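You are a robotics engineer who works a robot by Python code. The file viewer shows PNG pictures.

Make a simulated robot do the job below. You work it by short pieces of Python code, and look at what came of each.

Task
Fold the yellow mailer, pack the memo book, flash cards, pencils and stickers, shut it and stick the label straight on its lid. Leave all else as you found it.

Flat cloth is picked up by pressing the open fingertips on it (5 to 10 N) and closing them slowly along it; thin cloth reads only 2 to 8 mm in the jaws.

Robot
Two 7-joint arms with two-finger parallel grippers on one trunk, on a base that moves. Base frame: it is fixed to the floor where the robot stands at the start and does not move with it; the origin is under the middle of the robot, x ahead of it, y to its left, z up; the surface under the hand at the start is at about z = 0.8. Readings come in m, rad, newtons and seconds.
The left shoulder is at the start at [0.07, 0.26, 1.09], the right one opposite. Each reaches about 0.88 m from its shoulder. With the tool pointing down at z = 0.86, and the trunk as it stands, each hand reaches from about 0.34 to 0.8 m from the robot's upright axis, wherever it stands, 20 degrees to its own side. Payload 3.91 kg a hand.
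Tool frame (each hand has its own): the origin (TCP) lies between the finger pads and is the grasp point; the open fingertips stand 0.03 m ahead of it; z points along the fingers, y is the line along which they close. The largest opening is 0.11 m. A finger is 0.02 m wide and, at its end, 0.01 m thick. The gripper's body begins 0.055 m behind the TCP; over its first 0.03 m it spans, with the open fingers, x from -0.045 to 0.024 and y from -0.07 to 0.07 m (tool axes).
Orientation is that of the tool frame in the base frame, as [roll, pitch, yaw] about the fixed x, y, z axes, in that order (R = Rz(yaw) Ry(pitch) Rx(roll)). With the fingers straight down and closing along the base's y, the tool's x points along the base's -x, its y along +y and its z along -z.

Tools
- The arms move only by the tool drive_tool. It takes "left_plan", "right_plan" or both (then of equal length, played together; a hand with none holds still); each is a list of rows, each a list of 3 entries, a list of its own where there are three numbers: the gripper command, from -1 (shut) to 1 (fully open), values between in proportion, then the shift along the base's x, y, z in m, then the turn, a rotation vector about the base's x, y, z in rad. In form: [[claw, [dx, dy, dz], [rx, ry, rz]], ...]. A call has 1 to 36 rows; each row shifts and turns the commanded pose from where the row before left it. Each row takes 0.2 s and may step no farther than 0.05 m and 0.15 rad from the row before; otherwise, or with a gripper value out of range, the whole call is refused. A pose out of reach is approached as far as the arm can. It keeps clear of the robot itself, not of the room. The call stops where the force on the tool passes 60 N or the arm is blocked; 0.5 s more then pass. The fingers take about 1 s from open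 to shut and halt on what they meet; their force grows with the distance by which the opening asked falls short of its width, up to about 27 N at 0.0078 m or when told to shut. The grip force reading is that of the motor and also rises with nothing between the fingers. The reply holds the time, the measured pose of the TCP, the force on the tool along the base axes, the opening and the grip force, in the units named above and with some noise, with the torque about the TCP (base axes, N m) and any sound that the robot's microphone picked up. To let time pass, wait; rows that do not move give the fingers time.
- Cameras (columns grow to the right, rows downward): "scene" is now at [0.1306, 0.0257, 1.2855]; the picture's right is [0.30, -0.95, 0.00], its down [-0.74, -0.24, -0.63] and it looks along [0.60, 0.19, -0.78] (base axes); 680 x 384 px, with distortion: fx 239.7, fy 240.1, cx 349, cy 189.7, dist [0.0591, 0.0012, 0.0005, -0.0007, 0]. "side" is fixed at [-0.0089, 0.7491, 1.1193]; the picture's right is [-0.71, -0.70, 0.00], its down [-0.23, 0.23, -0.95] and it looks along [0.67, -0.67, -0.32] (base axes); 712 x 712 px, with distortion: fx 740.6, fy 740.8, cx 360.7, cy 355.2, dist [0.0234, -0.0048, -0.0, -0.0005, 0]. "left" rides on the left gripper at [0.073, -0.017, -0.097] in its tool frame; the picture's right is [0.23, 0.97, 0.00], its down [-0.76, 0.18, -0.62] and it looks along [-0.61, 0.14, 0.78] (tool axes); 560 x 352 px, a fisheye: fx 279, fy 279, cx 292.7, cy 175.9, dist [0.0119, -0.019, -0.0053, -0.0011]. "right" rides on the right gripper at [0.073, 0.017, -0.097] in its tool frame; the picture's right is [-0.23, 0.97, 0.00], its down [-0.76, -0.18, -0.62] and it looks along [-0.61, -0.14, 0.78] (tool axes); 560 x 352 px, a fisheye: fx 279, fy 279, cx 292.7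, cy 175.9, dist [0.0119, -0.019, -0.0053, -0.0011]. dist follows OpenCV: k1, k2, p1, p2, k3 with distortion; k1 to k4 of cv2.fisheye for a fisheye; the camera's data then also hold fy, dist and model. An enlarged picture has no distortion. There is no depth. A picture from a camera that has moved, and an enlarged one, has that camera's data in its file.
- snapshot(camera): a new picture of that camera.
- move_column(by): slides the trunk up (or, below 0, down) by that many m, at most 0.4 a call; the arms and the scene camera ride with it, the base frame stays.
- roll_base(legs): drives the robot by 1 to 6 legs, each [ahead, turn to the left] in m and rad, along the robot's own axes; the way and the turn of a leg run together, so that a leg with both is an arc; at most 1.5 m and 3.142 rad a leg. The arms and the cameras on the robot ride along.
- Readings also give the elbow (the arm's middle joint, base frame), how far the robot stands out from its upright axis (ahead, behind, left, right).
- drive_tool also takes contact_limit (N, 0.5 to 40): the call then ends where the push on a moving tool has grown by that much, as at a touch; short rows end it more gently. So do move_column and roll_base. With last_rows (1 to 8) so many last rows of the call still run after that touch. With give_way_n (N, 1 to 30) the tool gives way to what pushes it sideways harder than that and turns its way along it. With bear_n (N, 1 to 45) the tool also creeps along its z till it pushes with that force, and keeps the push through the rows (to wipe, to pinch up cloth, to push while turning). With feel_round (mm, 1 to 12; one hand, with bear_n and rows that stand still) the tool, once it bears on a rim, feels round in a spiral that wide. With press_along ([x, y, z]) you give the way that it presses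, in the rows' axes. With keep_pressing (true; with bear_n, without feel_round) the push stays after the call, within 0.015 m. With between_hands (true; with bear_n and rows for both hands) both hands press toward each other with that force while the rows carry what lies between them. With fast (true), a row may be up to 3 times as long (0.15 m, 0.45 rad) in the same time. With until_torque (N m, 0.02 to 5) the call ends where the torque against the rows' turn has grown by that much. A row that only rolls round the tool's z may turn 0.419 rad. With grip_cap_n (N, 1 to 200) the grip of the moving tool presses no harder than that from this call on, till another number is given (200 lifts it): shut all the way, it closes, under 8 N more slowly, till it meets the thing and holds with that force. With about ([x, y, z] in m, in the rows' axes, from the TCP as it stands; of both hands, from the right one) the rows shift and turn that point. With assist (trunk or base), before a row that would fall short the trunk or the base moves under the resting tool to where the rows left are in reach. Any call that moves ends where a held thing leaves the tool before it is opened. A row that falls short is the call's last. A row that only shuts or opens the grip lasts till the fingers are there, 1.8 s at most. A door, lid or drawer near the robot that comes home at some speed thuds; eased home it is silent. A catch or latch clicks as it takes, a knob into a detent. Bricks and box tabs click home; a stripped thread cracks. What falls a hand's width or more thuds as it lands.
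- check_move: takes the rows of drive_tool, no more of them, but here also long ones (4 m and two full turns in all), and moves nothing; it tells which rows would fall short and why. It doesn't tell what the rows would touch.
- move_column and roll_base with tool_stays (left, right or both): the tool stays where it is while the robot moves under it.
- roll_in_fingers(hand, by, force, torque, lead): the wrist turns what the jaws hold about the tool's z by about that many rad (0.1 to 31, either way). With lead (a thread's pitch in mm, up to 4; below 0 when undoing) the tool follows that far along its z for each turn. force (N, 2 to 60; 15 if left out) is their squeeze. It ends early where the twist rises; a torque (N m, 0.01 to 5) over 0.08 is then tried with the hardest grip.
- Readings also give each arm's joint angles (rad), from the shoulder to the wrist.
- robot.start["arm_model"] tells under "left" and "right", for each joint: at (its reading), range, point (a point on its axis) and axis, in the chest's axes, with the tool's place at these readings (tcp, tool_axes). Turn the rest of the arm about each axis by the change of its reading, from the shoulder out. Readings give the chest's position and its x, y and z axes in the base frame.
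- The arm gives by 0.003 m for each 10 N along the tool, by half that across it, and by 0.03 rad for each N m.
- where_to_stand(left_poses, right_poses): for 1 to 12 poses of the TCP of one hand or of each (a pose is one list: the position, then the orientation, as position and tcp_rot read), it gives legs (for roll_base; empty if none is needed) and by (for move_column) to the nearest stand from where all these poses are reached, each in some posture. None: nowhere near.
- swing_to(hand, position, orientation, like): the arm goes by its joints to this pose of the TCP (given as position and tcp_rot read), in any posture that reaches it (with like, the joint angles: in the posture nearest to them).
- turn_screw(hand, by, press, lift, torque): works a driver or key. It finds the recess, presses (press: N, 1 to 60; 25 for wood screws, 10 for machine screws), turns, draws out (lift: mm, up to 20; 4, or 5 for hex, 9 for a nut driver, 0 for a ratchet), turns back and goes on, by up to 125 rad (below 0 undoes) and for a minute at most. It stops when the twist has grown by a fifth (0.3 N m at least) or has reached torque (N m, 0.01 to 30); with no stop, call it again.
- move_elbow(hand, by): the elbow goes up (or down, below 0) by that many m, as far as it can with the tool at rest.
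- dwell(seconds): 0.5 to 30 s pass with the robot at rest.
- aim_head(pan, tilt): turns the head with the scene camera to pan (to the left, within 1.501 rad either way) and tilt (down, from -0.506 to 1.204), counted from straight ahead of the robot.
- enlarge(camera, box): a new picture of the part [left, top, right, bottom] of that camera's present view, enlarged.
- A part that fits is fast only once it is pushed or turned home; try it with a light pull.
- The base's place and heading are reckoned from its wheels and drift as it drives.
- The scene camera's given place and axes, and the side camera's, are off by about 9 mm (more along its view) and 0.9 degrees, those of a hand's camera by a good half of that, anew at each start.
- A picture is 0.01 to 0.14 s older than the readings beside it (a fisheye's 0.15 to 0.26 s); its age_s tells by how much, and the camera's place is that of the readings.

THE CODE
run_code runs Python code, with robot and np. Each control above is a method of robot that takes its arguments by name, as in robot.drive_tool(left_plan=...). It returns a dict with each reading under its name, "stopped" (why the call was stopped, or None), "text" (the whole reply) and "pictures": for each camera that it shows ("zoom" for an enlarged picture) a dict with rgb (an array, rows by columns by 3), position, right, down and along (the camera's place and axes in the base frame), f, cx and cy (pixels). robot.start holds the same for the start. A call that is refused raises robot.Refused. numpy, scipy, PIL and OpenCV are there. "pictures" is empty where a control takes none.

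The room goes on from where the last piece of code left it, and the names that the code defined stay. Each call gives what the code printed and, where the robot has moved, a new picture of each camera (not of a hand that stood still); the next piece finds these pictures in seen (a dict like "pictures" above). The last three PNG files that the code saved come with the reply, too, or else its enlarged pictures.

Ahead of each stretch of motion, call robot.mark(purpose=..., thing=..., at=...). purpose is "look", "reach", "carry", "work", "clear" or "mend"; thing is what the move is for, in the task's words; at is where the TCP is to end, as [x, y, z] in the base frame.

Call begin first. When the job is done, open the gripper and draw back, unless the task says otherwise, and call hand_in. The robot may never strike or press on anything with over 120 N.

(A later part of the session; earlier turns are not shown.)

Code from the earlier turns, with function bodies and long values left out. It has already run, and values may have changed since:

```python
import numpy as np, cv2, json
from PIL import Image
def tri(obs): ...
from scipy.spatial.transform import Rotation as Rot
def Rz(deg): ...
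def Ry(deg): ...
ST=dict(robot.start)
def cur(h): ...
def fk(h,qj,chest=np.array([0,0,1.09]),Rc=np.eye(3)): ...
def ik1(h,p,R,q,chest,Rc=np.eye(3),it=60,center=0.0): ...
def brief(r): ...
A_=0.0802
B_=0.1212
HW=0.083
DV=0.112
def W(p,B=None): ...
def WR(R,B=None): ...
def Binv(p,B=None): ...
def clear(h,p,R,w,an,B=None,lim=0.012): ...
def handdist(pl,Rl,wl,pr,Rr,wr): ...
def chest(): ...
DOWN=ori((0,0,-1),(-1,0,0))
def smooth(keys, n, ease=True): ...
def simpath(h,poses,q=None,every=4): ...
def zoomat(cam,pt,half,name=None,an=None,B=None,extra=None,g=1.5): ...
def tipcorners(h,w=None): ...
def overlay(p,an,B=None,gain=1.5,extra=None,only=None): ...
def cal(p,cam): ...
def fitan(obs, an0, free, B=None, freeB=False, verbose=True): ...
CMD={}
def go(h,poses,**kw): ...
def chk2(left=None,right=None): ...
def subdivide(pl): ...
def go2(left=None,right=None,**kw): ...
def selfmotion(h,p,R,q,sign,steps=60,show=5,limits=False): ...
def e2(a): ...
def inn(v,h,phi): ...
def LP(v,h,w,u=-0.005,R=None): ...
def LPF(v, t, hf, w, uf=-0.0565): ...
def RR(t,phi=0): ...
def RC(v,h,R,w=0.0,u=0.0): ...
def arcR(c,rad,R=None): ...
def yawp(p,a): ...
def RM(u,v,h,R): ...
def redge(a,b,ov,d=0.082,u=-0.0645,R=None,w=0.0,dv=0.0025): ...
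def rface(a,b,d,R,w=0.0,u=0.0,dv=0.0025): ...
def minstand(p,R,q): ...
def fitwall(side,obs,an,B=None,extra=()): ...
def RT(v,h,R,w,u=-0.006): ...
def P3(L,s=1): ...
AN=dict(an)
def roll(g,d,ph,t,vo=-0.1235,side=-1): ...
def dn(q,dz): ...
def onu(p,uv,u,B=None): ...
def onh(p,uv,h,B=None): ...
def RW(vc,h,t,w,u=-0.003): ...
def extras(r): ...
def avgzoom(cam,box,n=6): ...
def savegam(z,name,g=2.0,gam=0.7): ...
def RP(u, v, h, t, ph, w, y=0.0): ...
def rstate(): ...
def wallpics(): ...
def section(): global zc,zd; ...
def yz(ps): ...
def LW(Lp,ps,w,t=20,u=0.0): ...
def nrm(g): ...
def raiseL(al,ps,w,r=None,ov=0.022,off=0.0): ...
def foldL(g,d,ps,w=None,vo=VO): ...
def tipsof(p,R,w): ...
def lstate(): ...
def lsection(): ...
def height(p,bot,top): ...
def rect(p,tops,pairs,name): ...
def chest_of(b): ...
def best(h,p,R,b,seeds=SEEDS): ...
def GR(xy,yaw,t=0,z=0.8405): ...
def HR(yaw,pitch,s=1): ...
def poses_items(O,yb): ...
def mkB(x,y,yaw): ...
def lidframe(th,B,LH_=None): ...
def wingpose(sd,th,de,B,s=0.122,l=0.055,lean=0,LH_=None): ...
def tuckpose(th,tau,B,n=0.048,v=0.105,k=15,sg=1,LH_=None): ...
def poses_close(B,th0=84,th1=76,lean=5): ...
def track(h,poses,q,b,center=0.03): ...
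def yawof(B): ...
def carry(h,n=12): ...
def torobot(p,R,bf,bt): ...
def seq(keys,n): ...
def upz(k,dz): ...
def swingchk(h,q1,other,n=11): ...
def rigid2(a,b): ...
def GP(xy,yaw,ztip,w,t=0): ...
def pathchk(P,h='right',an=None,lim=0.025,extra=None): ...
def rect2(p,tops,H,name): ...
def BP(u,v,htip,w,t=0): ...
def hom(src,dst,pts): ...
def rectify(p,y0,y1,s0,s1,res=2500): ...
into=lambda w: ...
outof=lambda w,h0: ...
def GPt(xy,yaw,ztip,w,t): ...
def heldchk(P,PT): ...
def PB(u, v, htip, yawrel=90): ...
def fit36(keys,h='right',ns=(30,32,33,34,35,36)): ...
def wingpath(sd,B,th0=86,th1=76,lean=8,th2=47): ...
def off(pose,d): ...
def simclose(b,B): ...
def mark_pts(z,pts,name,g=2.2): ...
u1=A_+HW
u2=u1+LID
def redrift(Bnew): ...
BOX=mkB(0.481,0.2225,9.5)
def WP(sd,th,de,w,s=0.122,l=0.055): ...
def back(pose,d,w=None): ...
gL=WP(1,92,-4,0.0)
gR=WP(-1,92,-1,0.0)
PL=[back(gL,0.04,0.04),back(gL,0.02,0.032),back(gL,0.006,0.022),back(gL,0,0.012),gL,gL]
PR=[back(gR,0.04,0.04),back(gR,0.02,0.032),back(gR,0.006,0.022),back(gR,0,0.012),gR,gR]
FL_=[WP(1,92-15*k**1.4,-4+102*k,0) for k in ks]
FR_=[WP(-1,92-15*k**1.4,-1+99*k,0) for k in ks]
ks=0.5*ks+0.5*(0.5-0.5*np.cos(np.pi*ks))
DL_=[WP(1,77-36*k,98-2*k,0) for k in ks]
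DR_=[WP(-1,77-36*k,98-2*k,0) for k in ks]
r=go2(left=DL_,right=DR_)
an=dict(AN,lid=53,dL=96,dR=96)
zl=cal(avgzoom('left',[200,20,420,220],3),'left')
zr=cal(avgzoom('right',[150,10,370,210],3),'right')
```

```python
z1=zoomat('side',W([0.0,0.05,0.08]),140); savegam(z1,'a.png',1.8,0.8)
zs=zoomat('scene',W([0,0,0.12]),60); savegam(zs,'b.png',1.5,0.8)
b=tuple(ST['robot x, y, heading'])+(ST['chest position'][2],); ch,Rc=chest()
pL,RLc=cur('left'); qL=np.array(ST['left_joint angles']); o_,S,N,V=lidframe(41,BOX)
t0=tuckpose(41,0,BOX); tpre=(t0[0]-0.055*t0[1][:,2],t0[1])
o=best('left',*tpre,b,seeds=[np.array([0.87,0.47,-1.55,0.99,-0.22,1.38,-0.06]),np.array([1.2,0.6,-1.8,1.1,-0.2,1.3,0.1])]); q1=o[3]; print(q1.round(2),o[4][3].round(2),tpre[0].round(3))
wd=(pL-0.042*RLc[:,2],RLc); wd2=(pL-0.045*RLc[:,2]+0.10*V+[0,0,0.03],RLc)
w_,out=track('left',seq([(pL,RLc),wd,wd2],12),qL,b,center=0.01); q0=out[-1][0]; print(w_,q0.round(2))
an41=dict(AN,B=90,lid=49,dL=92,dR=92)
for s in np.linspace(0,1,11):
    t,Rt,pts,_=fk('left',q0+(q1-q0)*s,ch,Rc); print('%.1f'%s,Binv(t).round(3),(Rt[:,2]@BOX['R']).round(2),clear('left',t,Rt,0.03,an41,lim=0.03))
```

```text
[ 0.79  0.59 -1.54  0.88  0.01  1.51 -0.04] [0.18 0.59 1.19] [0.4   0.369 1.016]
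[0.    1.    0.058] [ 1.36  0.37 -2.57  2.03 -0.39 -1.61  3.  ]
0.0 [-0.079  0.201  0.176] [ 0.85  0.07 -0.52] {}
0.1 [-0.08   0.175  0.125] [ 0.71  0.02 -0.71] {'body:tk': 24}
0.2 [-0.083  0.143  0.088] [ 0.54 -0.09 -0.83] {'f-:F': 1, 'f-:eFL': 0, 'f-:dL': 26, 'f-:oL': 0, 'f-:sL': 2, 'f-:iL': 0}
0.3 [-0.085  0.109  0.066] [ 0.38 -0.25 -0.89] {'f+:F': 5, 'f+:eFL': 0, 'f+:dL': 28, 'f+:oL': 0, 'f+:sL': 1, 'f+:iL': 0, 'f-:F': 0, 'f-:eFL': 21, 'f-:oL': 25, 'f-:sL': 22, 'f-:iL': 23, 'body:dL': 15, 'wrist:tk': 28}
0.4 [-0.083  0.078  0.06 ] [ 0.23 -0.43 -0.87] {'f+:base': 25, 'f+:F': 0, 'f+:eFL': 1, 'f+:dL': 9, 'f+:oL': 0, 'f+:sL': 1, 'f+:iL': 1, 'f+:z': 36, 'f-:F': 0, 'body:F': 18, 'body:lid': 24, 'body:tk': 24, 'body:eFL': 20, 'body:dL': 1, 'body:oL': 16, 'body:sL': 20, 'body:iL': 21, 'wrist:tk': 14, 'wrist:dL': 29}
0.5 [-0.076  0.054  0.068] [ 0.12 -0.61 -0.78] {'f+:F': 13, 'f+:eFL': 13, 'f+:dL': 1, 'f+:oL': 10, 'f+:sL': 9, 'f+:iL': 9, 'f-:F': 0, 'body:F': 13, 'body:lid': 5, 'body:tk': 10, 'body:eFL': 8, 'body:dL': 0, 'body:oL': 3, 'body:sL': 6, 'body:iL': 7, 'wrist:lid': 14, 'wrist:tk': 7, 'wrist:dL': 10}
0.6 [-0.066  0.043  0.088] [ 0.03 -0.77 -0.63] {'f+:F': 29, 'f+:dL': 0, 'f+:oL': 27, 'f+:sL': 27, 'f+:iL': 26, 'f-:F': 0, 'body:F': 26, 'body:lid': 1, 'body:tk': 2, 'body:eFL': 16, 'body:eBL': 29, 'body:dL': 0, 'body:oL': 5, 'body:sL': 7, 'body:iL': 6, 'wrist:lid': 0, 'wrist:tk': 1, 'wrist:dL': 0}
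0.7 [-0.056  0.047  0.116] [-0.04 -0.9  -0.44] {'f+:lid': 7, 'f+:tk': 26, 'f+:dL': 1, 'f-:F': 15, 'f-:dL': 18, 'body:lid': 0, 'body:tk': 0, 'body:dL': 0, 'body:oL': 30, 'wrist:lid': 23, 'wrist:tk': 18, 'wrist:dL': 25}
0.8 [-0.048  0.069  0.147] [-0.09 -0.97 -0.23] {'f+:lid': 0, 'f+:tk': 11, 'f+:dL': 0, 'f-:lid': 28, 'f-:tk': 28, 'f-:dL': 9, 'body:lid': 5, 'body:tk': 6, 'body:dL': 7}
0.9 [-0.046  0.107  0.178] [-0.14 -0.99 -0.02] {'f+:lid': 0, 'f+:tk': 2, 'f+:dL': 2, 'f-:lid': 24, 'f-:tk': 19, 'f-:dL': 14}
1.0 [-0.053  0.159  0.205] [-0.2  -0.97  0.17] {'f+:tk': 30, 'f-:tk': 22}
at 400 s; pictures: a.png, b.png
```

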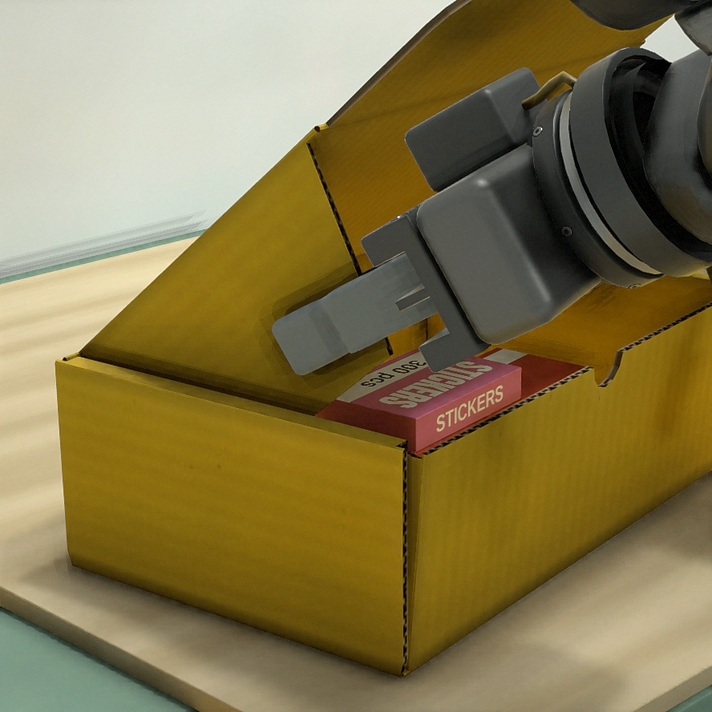

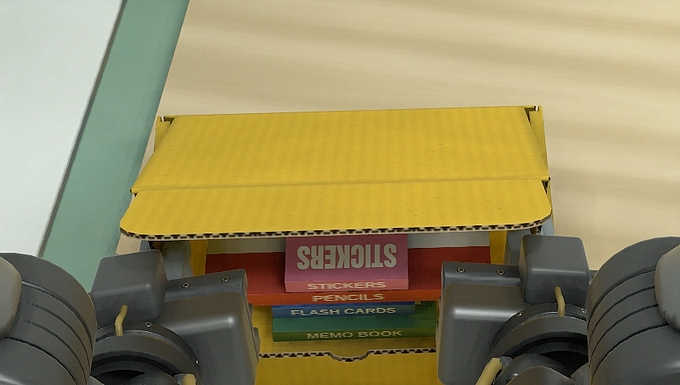

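```python
selfmotion('left',pL,RLc,qL,-1,steps=45,show=3)
print()
wd=(pL-0.042*RLc[:,2],RLc); e,qw,pts=ik1('left',*wd,qL,ch,Rc); print(e,qw.round(2))
for nm,mid in [('yaw',[(W([-0.085,0.17,0.16]),WR(Rz(-30)@Ry(-62)@DOWN)),(W([-0.075,0.19,0.19]),WR(Rz(-65)@Ry(-75)@DOWN@Rz(-15)))]),
               ('yaw2',[(W([-0.085,0.17,0.16]),WR(Rz(-30)@Ry(-62)@DOWN)),(W([-0.075,0.19,0.19]),WR(Rz(-65)@Ry(-75)@DOWN@Rz(15)))])]:
    for qs in (np.array([0.54,0.4,-1.48,1.75,0.69,-1.17,0.84]),):
        e,q,pts=ik1('left',pL,RLc,qs,ch,Rc); print(nm,'start',e,q.round(2),pts[3].round(2))
        w_,out=track('left',seq([(pL,RLc),wd]+mid+[tpre,t0],30),q,b,center=0.01); print(w_,[o[0].round(1).tolist() for o in out[::6]],out[-1][0].round(2))
print((t0[1].T@BOX['R']).round(2))
```

```text
0 [ 1.22  0.2  -2.51  1.7  -0.05 -1.47  2.67] elb [0.3  0.48 1.28] stand 0.44 
3 [ 1.21  0.21 -2.54  1.7   0.17 -1.47  2.48] elb [0.3  0.48 1.27] stand 0.44 
6 [ 1.19  0.22 -2.56  1.69  0.39 -1.46  2.28] elb [0.3  0.48 1.26] stand 0.44 
9 [ 1.16  0.22 -2.58  1.68  0.61 -1.46  2.08] elb [0.29 0.49 1.25] stand 0.44 LIMIT
12 [ 1.12  0.23 -2.57  1.65  0.82 -1.44  1.87] elb [0.28 0.49 1.24] stand 0.44 LIMIT
15 [ 1.07  0.25 -2.54  1.63  1.01 -1.41  1.65] elb [0.27 0.49 1.23] stand 0.44 
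18 [ 1.    0.28 -2.45  1.6   1.16 -1.37  1.43] elb [0.25 0.5  1.21] stand 0.44 
21 [ 0.91  0.32 -2.31  1.59  1.25 -1.29  1.22] elb [0.23 0.51 1.18] stand 0.44 
24 [ 0.8   0.36 -2.12  1.58  1.27 -1.2   1.04] elb [0.2  0.51 1.16] stand 0.44 
27 [ 0.68  0.38 -1.92  1.59  1.25 -1.1   0.89] elb [0.17 0.52 1.14] stand 0.44 
30 [ 0.55  0.39 -1.71  1.6   1.2  -1.01  0.75] elb [0.14 0.52 1.12] stand 0.44 
33 [ 0.42  0.38 -1.49  1.61  1.13 -0.92  0.63] elb [0.11 0.51 1.1 ] stand 0.44 
36 [ 0.3   0.34 -1.28  1.62  1.05 -0.83  0.51] elb [0.07 0.49 1.08] stand 0.44 
39 [ 0.19  0.28 -1.07  1.64  0.95 -0.75  0.39] elb [0.04 0.47 1.06] stand 0.44 
42 [ 0.08  0.2  -0.87  1.65  0.85 -0.68  0.27] elb [0.01 0.44 1.05] stand 0.44 

6.849599737915766e-05 [ 1.22  0.22 -2.46  1.85 -0.15 -1.6   2.72]
yaw start 7.4486913759189605e-06 [ 0.57  0.39 -1.74  1.59  1.21 -1.02  0.77] [0.14 0.52 1.12]
[0.038 1.    0.   ] [[0.5, 0.4, -1.7, 1.6, 1.3, -1.0, 0.6], [0.5, 0.7, -1.7, 1.9, 0.9, -0.8, 0.7], [0.7, 1.0, -1.7, 1.8, 0.3, 0.1, 1.1], [0.7, 0.8, -1.7, 1.3, 0.5, 0.9, 0.8], [0.7, 0.6, -1.6, 0.9, 0.6, 1.4, 0.5]] [ 0.79  0.53 -1.73  0.94  0.66  1.35  0.46]
yaw2 start 7.4486913759189605e-06 [ 0.57  0.39 -1.74  1.59  1.21 -1.02  0.77] [0.14 0.52 1.12]
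[0.044 1.    0.   ] [[0.5, 0.4, -1.7, 1.6, 1.3, -1.0, 0.7], [0.5, 0.7, -1.7, 1.9, 1.0, -0.8, 0.7], [0.7, 1.0, -1.7, 1.8, 0.5, -0.1, 0.8], [0.8, 0.9, -1.7, 1.5, 0.4, 0.7, 0.6], [0.7, 0.6, -1.6, 0.9, 0.5, 1.4, 0.4]] [ 0.8   0.55 -1.69  0.99  0.49  1.34  0.33]
[[ 0.73 -0.26 -0.63]
 [ 0.66  0.    0.75]
 [-0.2  -0.97  0.17]]
at 400 s; pictures: none, as the robot has not moved
```

```python
def K(k,w=0.03): return (k[0],k[1],w)
cands={'yaw':[(W([-0.085,0.17,0.16]),WR(Rz(-30)@Ry(-62)@DOWN)),(W([-0.075,0.19,0.19]),WR(Rz(-65)@Ry(-75)@DOWN@Rz(-15)))],
 'low':[(W([-0.075,0.17,0.145]),WR(Rz(-25)@Ry(-70)@DOWN)),(W([-0.07,0.2,0.17]),WR(Rz(-60)@Ry(-85)@DOWN))]}
for nm,mid in cands.items():
    P=smooth([K((pL,RLc)),K(wd)]+[K(m) for m in mid]+[K(tpre)],20); print(nm,chk2(left=P))
for uu_,vv_,hh_,tt_,yy_ in [(-0.075,0.2,0.16,45,0),(-0.06,0.2,0.16,50,10),(-0.07,0.2,0.15,40,0),(-0.06,0.21,0.15,59,10)]:
    k=(W([uu_,vv_,hh_]),WR(Rz(yy_)@Ry(-tt_)@DOWN)); w_,out=track('left',seq([(pL,RLc),wd,k],14),qL,b,center=0.01); print((uu_,vv_,hh_,tt_,yy_),w_,out[-1][0].round(2),out[-1][1].round(2))
    selfmotion('left',*k,out[-1][0],-1,steps=31,show=5)
```

```text
yaw every row is in reach
low every row is in reach
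(-0.075, 0.2, 0.16, 45, 0) [0.069 1.    0.   ] [ 1.32  0.6  -2.42  2.02  0.01 -1.27  2.27] [0.25 0.61 1.32]
0 [ 1.29  0.62 -2.39  2.02  0.06 -1.28  2.19] elb [0.25 0.61 1.32] stand 0.53 
5 [ 1.12  0.72 -2.2   2.02  0.26 -1.27  1.83] elb [0.2  0.64 1.28] stand 0.53 
10 [ 0.91  0.78 -1.95  2.02  0.41 -1.25  1.49] elb [0.16 0.65 1.24] stand 0.53 
15 [ 0.67  0.79 -1.65  2.01  0.51 -1.23  1.18] elb [0.12 0.65 1.2 ] stand 0.53 
20 [ 0.43  0.75 -1.33  2.01  0.56 -1.2   0.9 ] elb [0.07 0.63 1.16] stand 0.53 
25 [ 0.2   0.64 -1.    2.01  0.57 -1.16  0.63] elb [0.02 0.59 1.12] stand 0.53 
30 [ 0.01  0.46 -0.68  2.01  0.53 -1.12  0.34] elb [-0.02  0.53  1.08] stand 0.53 
(-0.06, 0.2, 0.16, 50, 10) [0.067 1.    0.   ] [ 1.16  0.61 -2.18  1.95 -0.08 -1.43  2.29] [0.23 0.61 1.28]
0 [ 1.16  0.61 -2.2   1.96 -0.   -1.44  2.23] elb [0.23 0.61 1.28] stand 0.51 
5 [ 1.14  0.61 -2.27  1.95  0.38 -1.44  1.92] elb [0.23 0.61 1.27] stand 0.51 
10 [ 1.09  0.6  -2.3   1.94  0.75 -1.43  1.59] elb [0.22 0.6  1.26] stand 0.51 
15 [ 1.01  0.58 -2.26  1.91  1.09 -1.42  1.24] elb [0.21 0.6  1.24] stand 0.51 
20 [ 0.86  0.59 -2.09  1.89  1.33 -1.37  0.87] elb [0.19 0.59 1.2 ] stand 0.51 
25 [ 0.65  0.59 -1.76  1.88  1.36 -1.28  0.58] elb [0.14 0.59 1.16] stand 0.51 
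30 [ 0.42  0.56 -1.4   1.89  1.29 -1.19  0.37] elb [0.09 0.57 1.12] stand 0.51 
(-0.07, 0.2, 0.15, 40, 0) [0.07 1.   0.  ] [ 1.05  0.74 -1.92  1.97 -0.32 -1.18  2.16] [0.19 0.64 1.27]
0 [ 1.    0.76 -1.86  1.98 -0.31 -1.2   2.1 ] elb [0.18 0.64 1.26] stand 0.53 
5 [ 0.76  0.8  -1.56  1.98 -0.22 -1.21  1.8 ] elb [0.14 0.65 1.22] stand 0.53 
10 [ 0.52  0.78 -1.26  1.98 -0.11 -1.22  1.5 ] elb [0.09 0.64 1.18] stand 0.53 
15 [ 0.31  0.7  -1.    1.98  0.02 -1.22  1.17] elb [0.05 0.62 1.14] stand 0.53 
20 [ 0.13  0.58 -0.76  1.98  0.15 -1.22  0.81] elb [0.01 0.58 1.1 ] stand 0.53 
25 [-0.    0.4  -0.54  1.98  0.27 -1.2   0.44] elb [-0.02  0.52  1.07] stand 0.53 
30 [-0.08  0.18 -0.33  1.98  0.36 -1.18  0.06] elb [-0.04  0.44  1.05] stand 0.53 
(-0.06, 0.21, 0.15, 59, 10) [0. 1. 0.] [ 1.3   0.39 -2.57  1.89 -0.13 -1.56  2.73] [0.29 0.54 1.31]
0 [ 1.29  0.39 -2.53  1.9  -0.21 -1.57  2.78] elb [0.29 0.55 1.3 ] stand 0.52 
5 [ 1.25  0.42 -2.39  1.88 -0.6  -1.57  3.04] elb [0.28 0.55 1.29] stand 0.52 LIMIT
10 [ 1.18  0.42 -2.24  1.85 -0.99 -1.59  3.3 ] elb [0.27 0.55 1.27] stand 0.51 LIMIT
15 [ 1.09  0.42 -2.09  1.81 -1.38 -1.62  3.56] elb [0.26 0.54 1.25] stand 0.49 LIMIT
20 [ 1.07  0.41 -2.06  1.8  -1.45 -1.63  3.6 ] elb [0.26 0.54 1.24] stand 0.49 LIMIT
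25 [ 1.07  0.41 -2.06  1.8  -1.45 -1.63  3.6 ] elb [0.26 0.54 1.24] stand 0.49 LIMIT
30 [ 1.07  0.41 -2.06  1.8  -1.45 -1.63  3.6 ] elb [0.26 0.54 1.24] stand 0.49 LIMIT
at 400 s; pictures: scene, side
```

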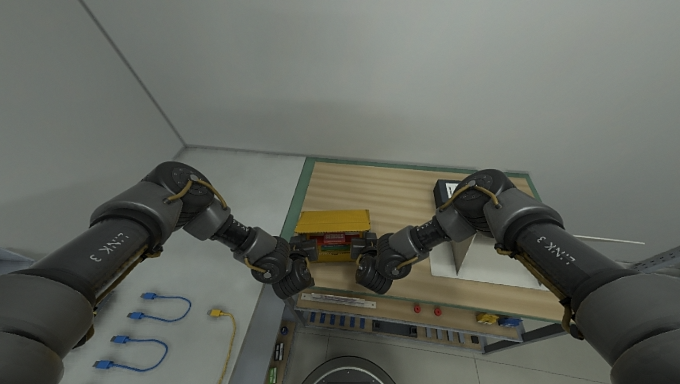

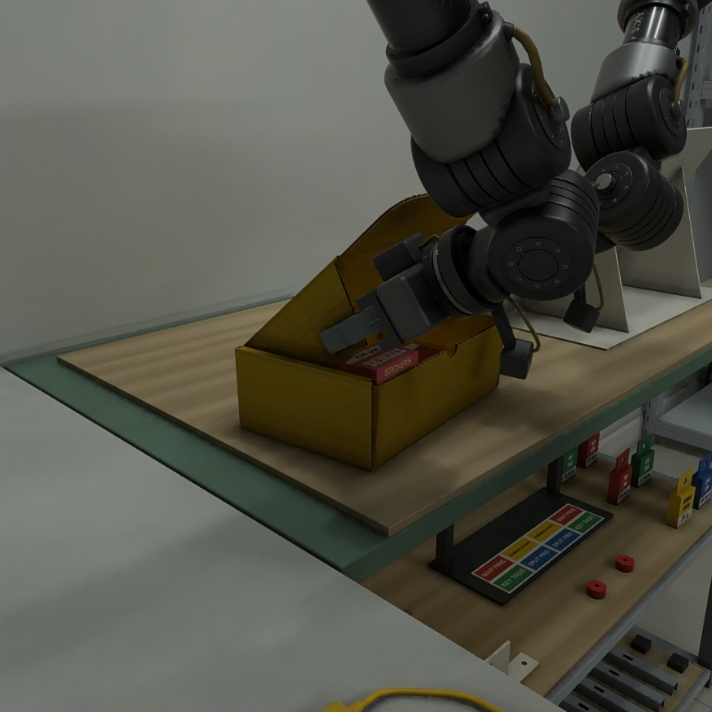

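```python
TK=0.077
obs=[(z1,'base',(0.0802,0.1235,-0.002),(68,563)),(z1,'base',(-0.0802,0.1235,-0.002),(404,676)),(z1,'oL',(0.0802,B_+0.083,-0.0025),(56,362)),(z1,'oL',(-0.0802,B_+0.083,-0.0025),(403,445)),(z1,'lid',(u2,DV),(320,127)),(z1,'lid',(u1,DV),(80,354)),(z1,'F',(-A_-HW,0.119),(413,457)),(z1,'F',(-A_-HW,0.01),(591,367))]
obs2=[(zs,'lid',(u2,DV),(131,192)),(zs,'lid',(u2,-DV),(550,179)),(zs,'lid',(u1,DV),(175,116)),(zs,'lid',(u1,-DV),(524,107)),(zs,'tk',(u2+TK,0.0),(336,233))]
a1,Bq=fitan(obs[:7],an41,['B','lid','F'],BOX,True); print(Bq['O'].round(4),yawof(Bq))
a2,Bq2=fitan(obs[:7]+obs2,an41,['B','lid','F','tk'],BOX,True); print(Bq2['O'].round(4),yawof(Bq2))
print('lid crease corner',Binv(tri([(z1,(320,127)),(zs,(131,192))])[0]).round(4),'hinge',Binv(tri([(z1,(80,354)),(zs,(175,116))])[0]).round(4))
mark_pts(z1,tipcorners('left'),'a.png')
```

```text
{'B': 91.3, 'lid': 47.3, 'F': 87.2} [ 6.1  1.1 -1.1] res [0.2 0.8 0.5 1.5 1.3 1.7 3. ]
[0.4871 0.2236 0.8112] 8.437758198179989
{'B': 89.5, 'lid': 49.8, 'F': 86.8, 'tk': -0.2} [ 7.1 -1.1 -1.5] res [1.4 1.5 1.9 0.7 2.5 0.3 3.7 1.1 0.7 1.4 3.1 0.8]
[0.4881 0.2214 0.8112] 8.032747532773042
lid crease corner [-0.0293  0.111   0.1829] hinge [0.0904 0.1073 0.0807]
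at 400 s; pictures: a.png
```

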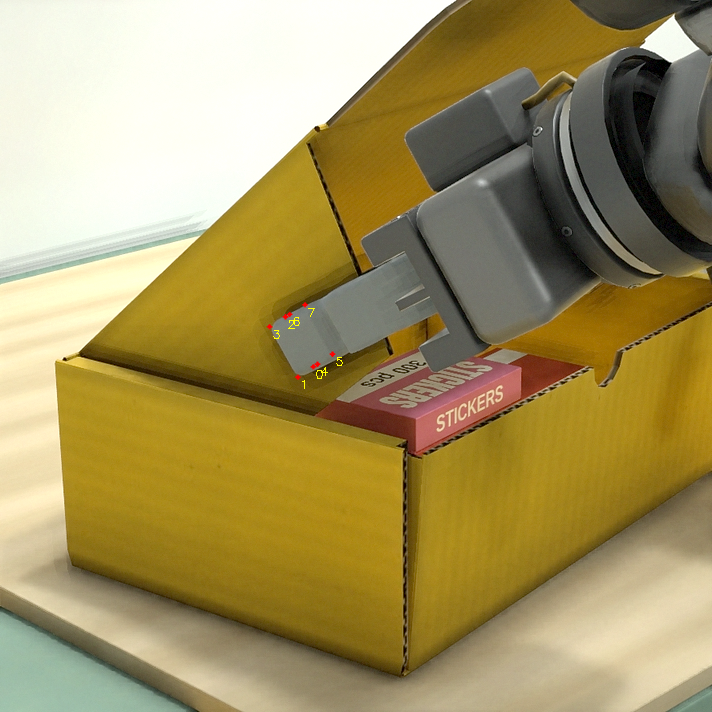

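```python
BOX=mkB(0.4872,0.2232,8.6); LH=np.array([0.0802,0.0815]); an41=dict(AN,B=90,lid=48.6,dL=92,dR=95,F=87,tk=0); AN=an41
def TP(th,tau,w,LH_=None,v=0.117): return tuckpose(th,tau,BOX,n=0.050,v=v,k=5,LH_=LH_)+(w,)
t0=TP(41.4,0,0.03); tpre=back(t0,0.047)
pL,RLc=CMD['left']; o_,S,N,V=lidframe(41.4,BOX)
keys=[(pL,RLc,0.014),(pL-0.022*RLc[:,2],RLc,0.014),(pL-0.046*RLc[:,2]+0.004*V,RLc,0.016),(W([-0.088,0.165,0.148]),WR(Rz(-22)@Ry(-57)@DOWN),0.025),(W([-0.08,0.195,0.18]),WR(Rz(-60)@Ry(-72)@DOWN@Rz(-8)),0.03),(tpre[0]+0.012*V,tpre[1],0.03),tpre]
P=smooth(keys,22)
for i,(p,R,w) in enumerate(P):
    c={k:v for k,v in clear('left',p,R,w,AN,lim=0.018).items()}; 
    if c: print(i,c)
print(min(handdist(p,R,w,*cur('right'),0.003) for p,R,w in P))
Pt=[TP(41.4-6*k,101*k,0) for k in np.linspace(0,1,14)]
print(chk2(left=P)); print(chk2(left=P[3::4]+[P[-1],t0]+Pt[1::2]+[TP(25,101,0)]))
```

```text
0 {'f+:dL': 3, 'f+:oL': 18, 'f-:dL': 9, 'body:tk': 17}
1 {'f+:dL': 12, 'f-:dL': 9}
2 {'f+:dL': 16, 'f-:dL': 13}
3 {'f-:dL': 13}
4 {'f-:dL': 16}
0.06222322528831155
left hand would fall short: row 4, 5, 6, 7, 8, 9, 10, 11, 12, 13, 14, 15, 16, 17, 18, 19, 20, 21, 22 (row 4: joint 3, 7 at its end (1 is at the shoulder); short by 0.006 m and 0.052 rad; another posture of the arm reaches the last pose; with assist the robot looks for a place from which the rows are in reach)
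every row is in reach
at 400 s; pictures: scene, side
```

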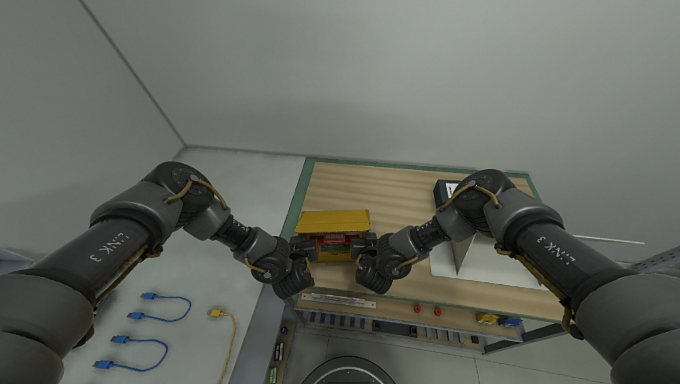

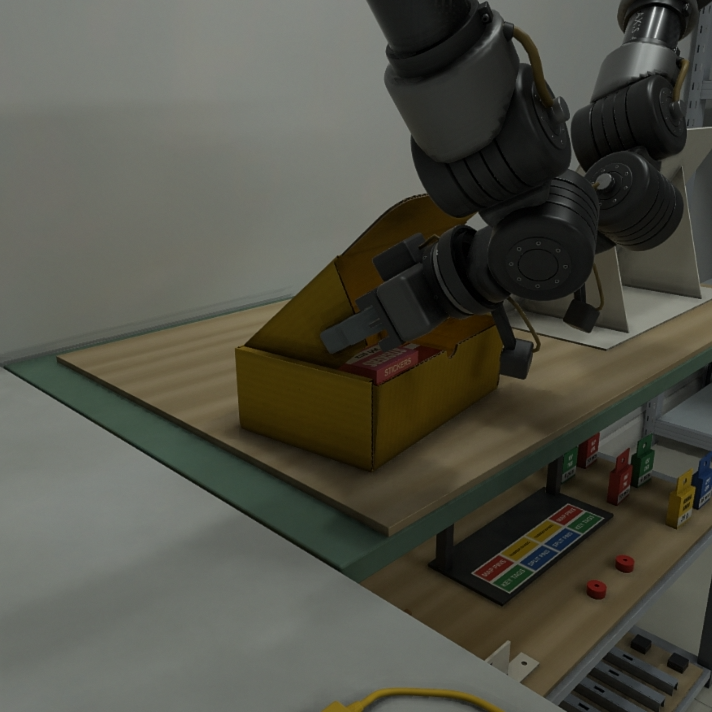

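```python
def pit(R,d): return Rot.from_rotvec(np.radians(d)*BOX['R'][:,1]).as_matrix()@R
print((pit(RLc,10)[:,2]@BOX['R']).round(2),(RLc[:,2]@BOX['R']).round(2))
k1=(pL-0.02*RLc[:,2]+0.005*N,pit(RLc,6),0.014); k2=(pL-0.044*RLc[:,2]+0.009*N+0.003*V,pit(RLc,11),0.016)
for nm,mid in {'a':[(W([-0.085,0.16,0.138]),WR(Rz(-12)@Ry(-44)@DOWN)),(W([-0.085,0.195,0.155]),WR(Rz(-45)@Ry(-52)@DOWN@Rz(-5))),(W([-0.075,0.195,0.19]),WR(Rz(-75)@Ry(-70)@DOWN@Rz(-20)))],
               'b':[(W([-0.085,0.16,0.138]),WR(Rz(-5)@Ry(-42)@DOWN)),(W([-0.085,0.20,0.15]),WR(Rz(-25)@Ry(-40)@DOWN@Rz(-25))),(W([-0.075,0.2,0.185]),WR(Rz(-70)@Ry(-58)@DOWN@Rz(-45)))],
               'c':[(W([-0.085,0.16,0.138]),WR(Rz(-20)@Ry(-50)@DOWN)),(W([-0.09,0.195,0.16]),WR(Rz(-55)@Ry(-68)@DOWN)),(W([-0.075,0.19,0.195]),WR(Rz(-80)@Ry(-84)@DOWN@Rz(-25)))]}.items():
    keys=[(pL,RLc,0.014),k1,k2]+[K(m) for m in mid]+[(tpre[0]+0.01*V,tpre[1],0.03),tpre]
    P=smooth(keys,26); P=subdivide({'left':P})['left']; cl={}
    for i,(p,R,w) in enumerate(P):
        for k,v in clear('left',p,R,w,AN,lim=0.018).items(): cl[k]=min(cl.get(k,(99,0)),(v,i))
    w_,out=track('left',[x[:2] for x in P],qL,b,center=0.01)
    print(nm,len(P),cl,chk2(left=P)[:160]); print('   ',w_,[o[0].round(1).tolist() for o in out[3::5]]); globals()['P_'+nm]=P
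```

```text
[ 0.75  0.03 -0.66] [ 0.86  0.03 -0.52]
a 30 {'f+:eFL': (17, 0), 'f+:dL': (3, 0), 'f+:oL': (10, 0), 'f+:sL': (16, 0), 'f+:iL': (14, 0), 'f-:dL': (8, 1), 'body:tk': (14, 0)} every row is in reach
    [0.03 1.   0.  ] [[1.1, 0.4, -2.2, 1.9, -0.2, -1.4, 2.4], [1.2, 0.7, -2.5, 1.9, 0.5, -0.7, 1.4], [1.2, 0.9, -2.3, 1.7, 0.4, 0.1, 1.3], [1.0, 0.9, -2.1, 1.5, 0.4, 0.6, 1.2], [0.9, 0.8, -1.9, 1.3, 0.6, 0.9, 0.8], [0.8, 0.7, -1.9, 1.1, 0.7, 1.2, 0.5]]
b 36 {'f+:eFL': (17, 0), 'f+:dL': (3, 0), 'f+:oL': (10, 0), 'f+:sL': (16, 0), 'f+:iL': (14, 0), 'f-:dL': (8, 1), 'body:tk': (12, 5)} every row is in reach
    [0.133 1.    0.   ] [[1.1, 0.5, -2.2, 1.9, -0.2, -1.4, 2.4], [1.3, 0.8, -2.3, 1.9, 0.2, -0.6, 2.0], [1.2, 1.0, -2.1, 1.8, 0.1, -0.0, 1.8], [1.1, 1.0, -2.0, 1.7, 0.2, 0.3, 1.5], [0.9, 1.0, -1.9, 1.6, 0.3, 0.5, 1.2], [0.9, 0.9, -1.8, 1.4, 0.4, 0.8, 0.8], [0.8, 0.7, -1.8, 1.1, 0.6, 1.2, 0.5]]
c 35 {'f+:eFL': (17, 0), 'f+:dL': (3, 0), 'f+:oL': (10, 0), 'f+:sL': (16, 0), 'f+:iL': (14, 0), 'f-:dL': (8, 1), 'body:tk': (14, 0)} every row is in reach
    [0.005 1.    0.   ] [[1.2, 0.4, -2.3, 1.9, -0.1, -1.4, 2.5], [1.1, 0.7, -2.4, 1.9, 0.8, -0.6, 1.2], [1.0, 0.9, -2.2, 1.7, 0.6, -0.0, 1.1], [0.9, 0.9, -2.0, 1.5, 0.5, 0.6, 1.4], [0.9, 0.8, -1.9, 1.3, 0.5, 0.9, 1.3], [0.8, 0.8, -1.9, 1.2, 0.7, 1.1, 0.9], [0.8, 0.7, -1.9, 1.0, 0.8, 1.2, 0.6]]
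at 400 s; pictures: scene, side
```

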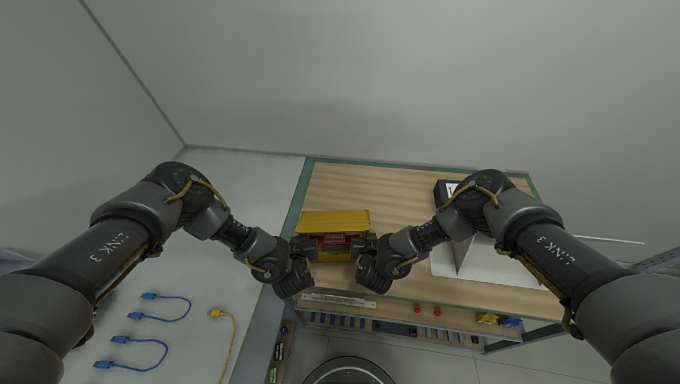

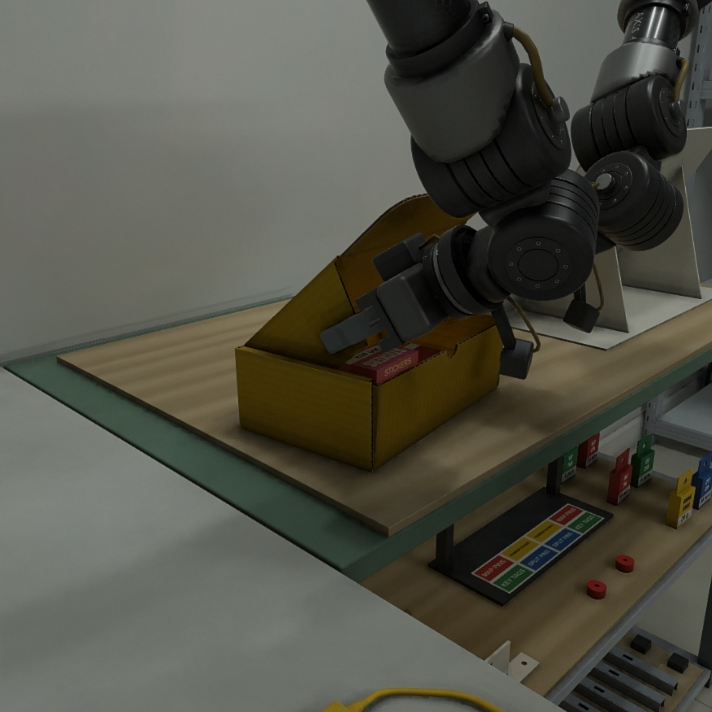

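```python
k0=(pL+0.003*V,RLc,0.018); k1=(k1[0]+0.004*V,k1[1],0.018); k2=(k2[0]+0.004*V,k2[1],0.018)
mid=[(W([-0.085,0.162,0.138]),WR(Rz(-7)@Ry(-43)@DOWN)),(W([-0.085,0.20,0.152]),WR(Rz(-30)@Ry(-43)@DOWN@Rz(-19))),(W([-0.075,0.2,0.186]),WR(Rz(-71)@Ry(-61)@DOWN@Rz(-38)))]
keys=[k0,k1,k2]+[K(m) for m in mid]+[(tpre[0]+0.01*V,tpre[1],0.03),tpre]
P=fit36(keys,'left',ns=(28,30,32,33,34)); print(chk2(left=[k0]+P)[:200])
robot.mark(purpose='clear',thing='yellow mailer lid',at=[float(a) for a in k2[0]])
r=go('left',[k0,k0])
robot.mark(purpose='reach',thing='yellow mailer tuck flap',at=[float(a) for a in t0[0]])
r=go('left',P); print(extras(r))
zl=cal(avgzoom('left',[150,0,450,260],3),'left'); Image.fromarray(overlay(zl,AN,BOX,1.7)).save('a.png')
zs=zoomat('scene',W([-0.04,0.06,0.18]),60,'b.png',an=AN)
```

```text
rows 30 30 True
every row is in reach
stopped: None
left [0.4221 0.3211 0.9323] err mm [ 0.5 -2.2  0.8] rot err [0.1 0.1 0.1] open 0.0178 gf 0.4
   left F [-0.5, 1.0, 0.6] T [0.04, -0.02, -0.04] q [ 1.23  0.2  -2.48  1.7  -0.14 -1.46  2.73] elb [0.31 0.48 1.28] 
   right F [1.5, -2.8, 2.2] T [-0.09, -0.13, -0.18] q [ 1.17  0.07 -2.37  1.58 -0.21 -1.41  2.66] elb [ 0.37 -0.11  1.26] 
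stopped: None
left [0.3933 0.3746 1.0264] err mm [-0.4 -0.1  1.5] rot err [ 0.1 -0.2  0.2] open 0.0295 gf 0.1
   left F [1.1, -0.1, 1.7] T [0.03, -0.03, 0.01] q [ 0.87  0.65 -2.    1.    0.99  1.15  0.68] elb [0.18 0.61 1.21] 
   right F [-1.2, 0.6, 1.4] T [-0.14, -0.04, 0.04] q [ 1.18  0.07 -2.39  1.58 -0.2  -1.4   2.66] elb [ 0.37 -0.1   1.26] 
[('stopped', None), ('clock', 406.8), ("left joints allow a turn about the tool's z of", [4.014, -4.189]), ('ok', True)]
at 407 s; pictures: scene, left, side, a.png, b.png
```

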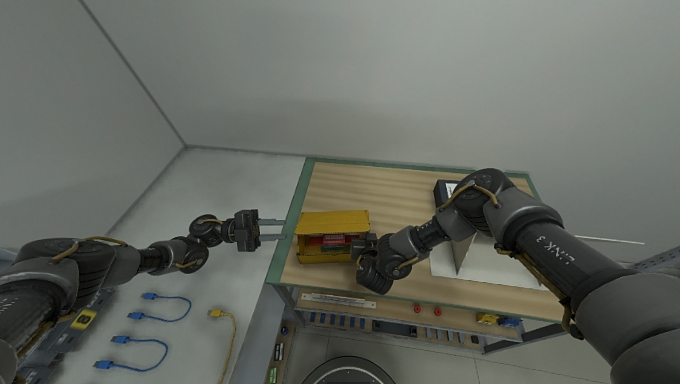

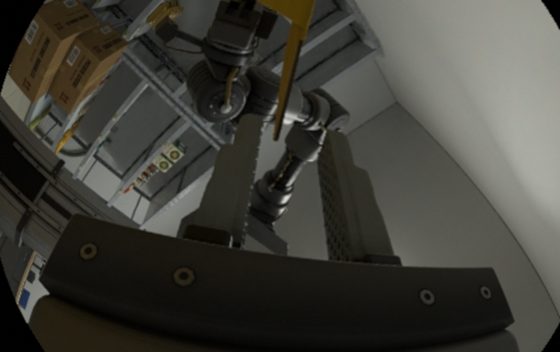

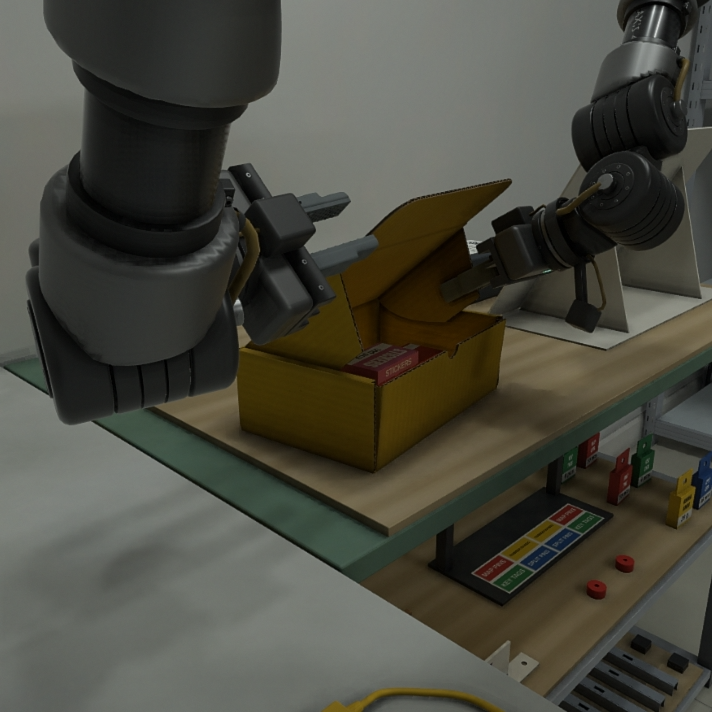

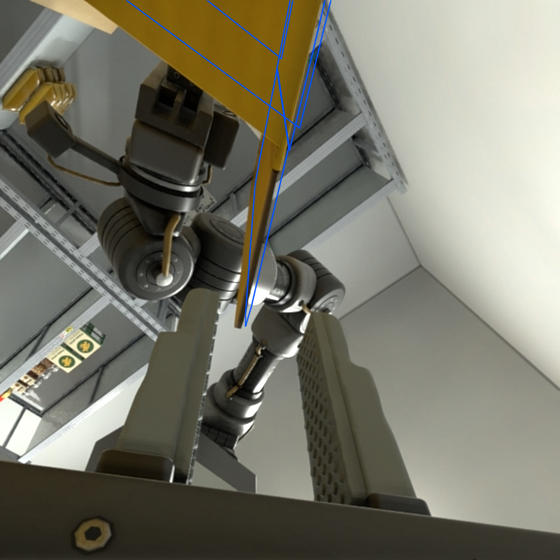

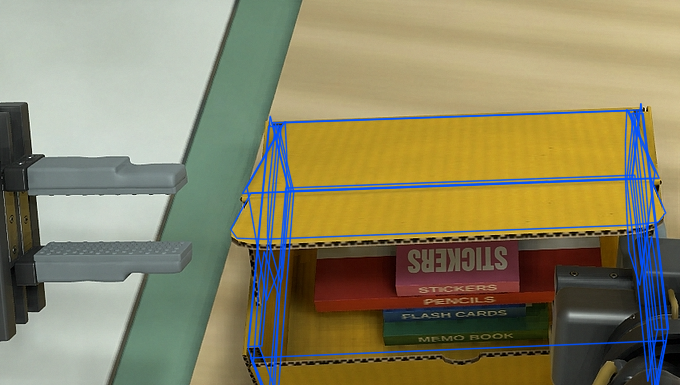

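```python
import inspect
from PIL import Image
ims=[]
for c in ['scene','side','left','right']:
    r=robot.snapshot(camera=c)
    p=r['pictures'][c]
    globals()['P_'+c]=p
    ims.append(p['rgb'])
Image.fromarray(ims[0]).resize((1360,768)).save('a_scene.png')
Image.fromarray(ims[1]).save('a_side.png')
Image.fromarray(np.vstack([ims[2],ims[3]])).resize((1120,1408)).save('a_hands.png')
print(r['text'][:1500])
```

```text
taken
at 407 s; pictures: a_scene.png, a_side.png, a_hands.png
```

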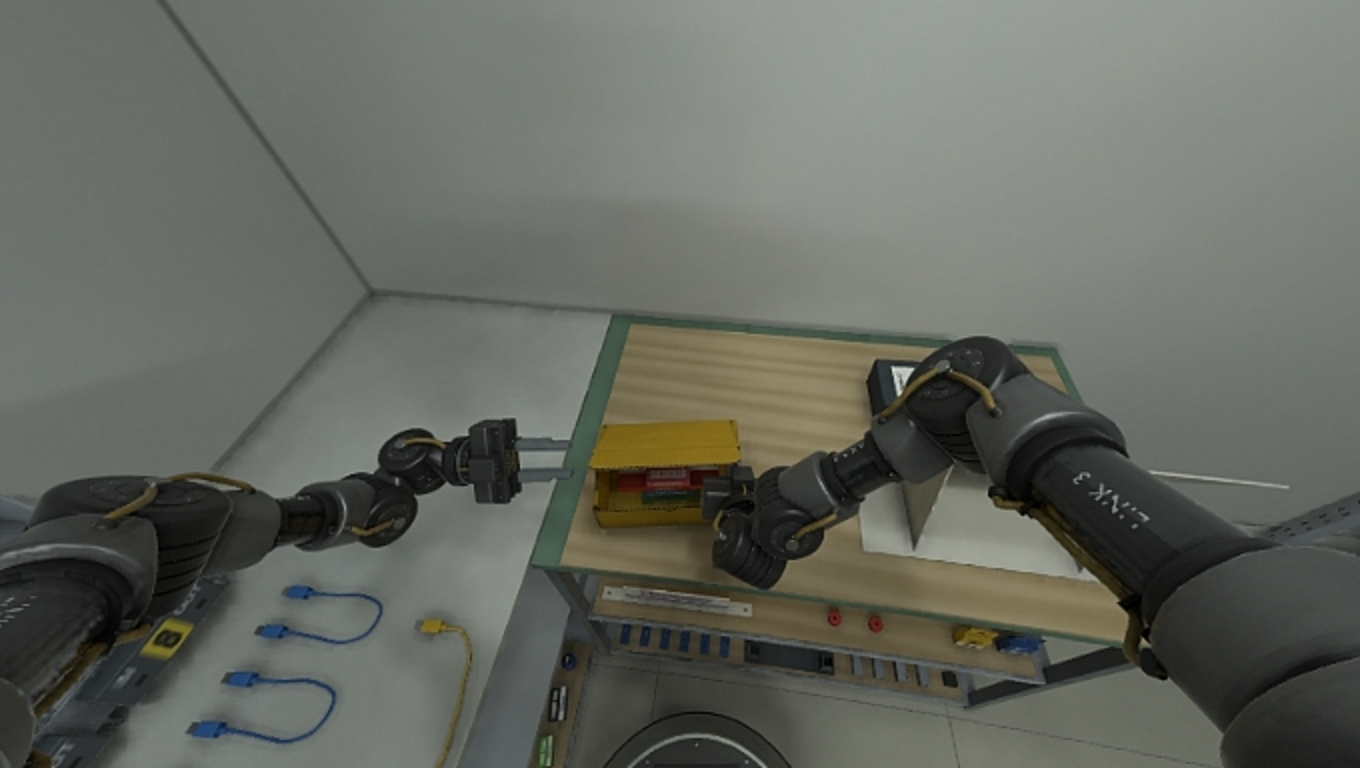

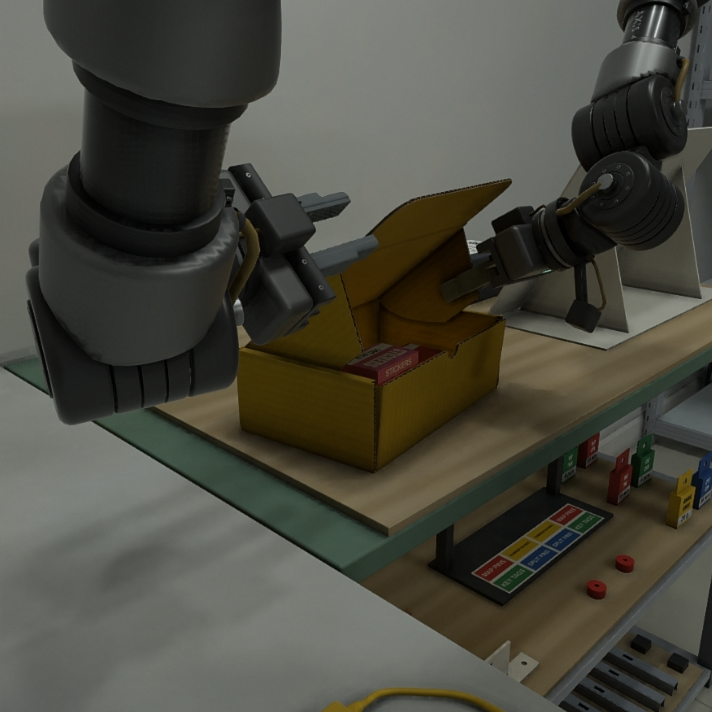

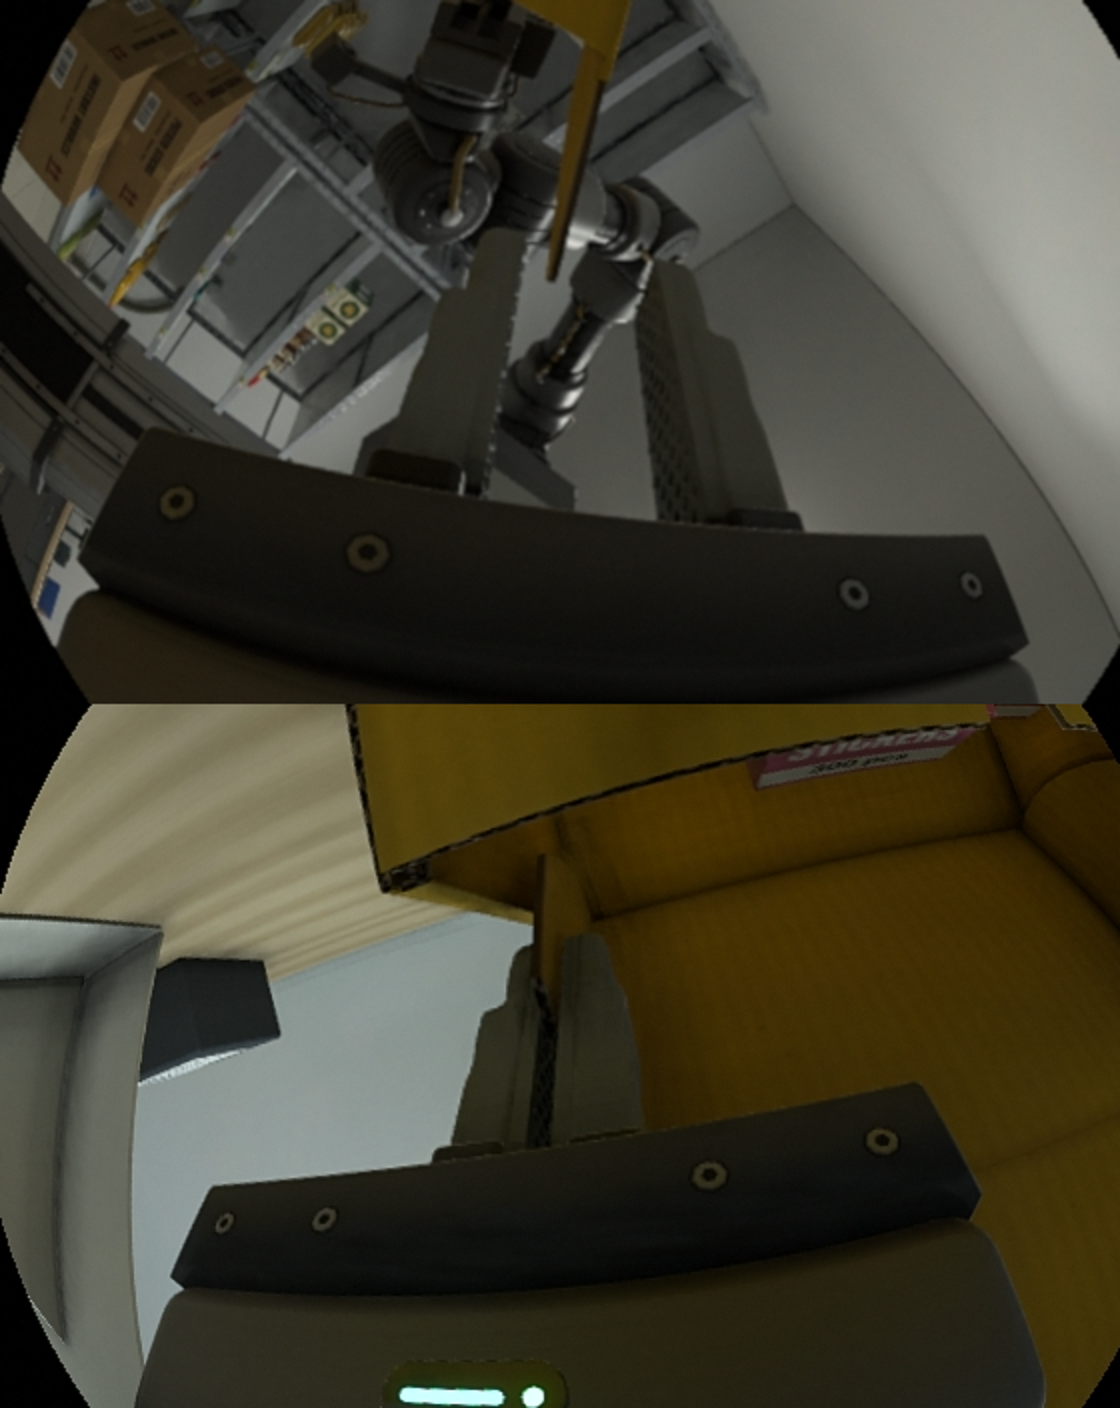

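```python
TH0=40.7
t0=TP(TH0,0,0.03)
P=smooth([CMD['left']+(0.03,),(t0[0],t0[1],0.022)],5)
print(chk2(left=P))
robot.mark(purpose='reach',thing='tuck flap of the yellow mailer',at=[float(a) for a in t0[0]])
r=go('left',P+[(t0[0],t0[1],0.0)],grip_cap_n=15)
brief(r)
z=zoomat('side',t0[0],110,'z1.png')
```

```text
every row is in reach
stopped: None
left [0.3968 0.3265 1.0259] err mm [ 0.7 -1.3  0.2] rot err [ 0.2  0.2 -0.1] open 0.0021 gf 27.3
   left F [-0.7, -1.6, 1.5] T [0.09, 0.09, -0.16] q [ 0.95  0.6  -2.13  1.1   0.96  1.    0.6 ] elb [0.2  0.59 1.22] 
   right F [0.4, 0.7, 3.1] T [-0.13, 0.05, 0.0] q [ 1.18  0.07 -2.38  1.58 -0.21 -1.4   2.66] elb [ 0.37 -0.1   1.26] 
stopped: None
left [0.3968 0.3265 1.0259] rot [1.501 0.711 0.037] F [-0.7, -1.6, 1.5] T [0.09, 0.09, -0.16] open 0.0021 gf 27.3
    q [0.946, 0.599, -2.128, 1.096, 0.958, 1.004, 0.597] elbow [0.1982, 0.5933, 1.2201]
right [0.4559 0.1113 0.9312] rot [2.998 1.023 3.114] F [0.4, 0.7, 3.1] T [-0.13, 0.05, 0.0] open 0.0026 gf 11.7
    q [1.176, 0.072, -2.379, 1.58, -0.208, -1.405, 2.656] elbow [0.3651, -0.1016, 1.2613]
t 409.6 base [-0.0743, 0.1121, 0.114] chest [-0.072, 0.1138, 1.4276]
at 410 s; pictures: scene, left, side, z1.png
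```

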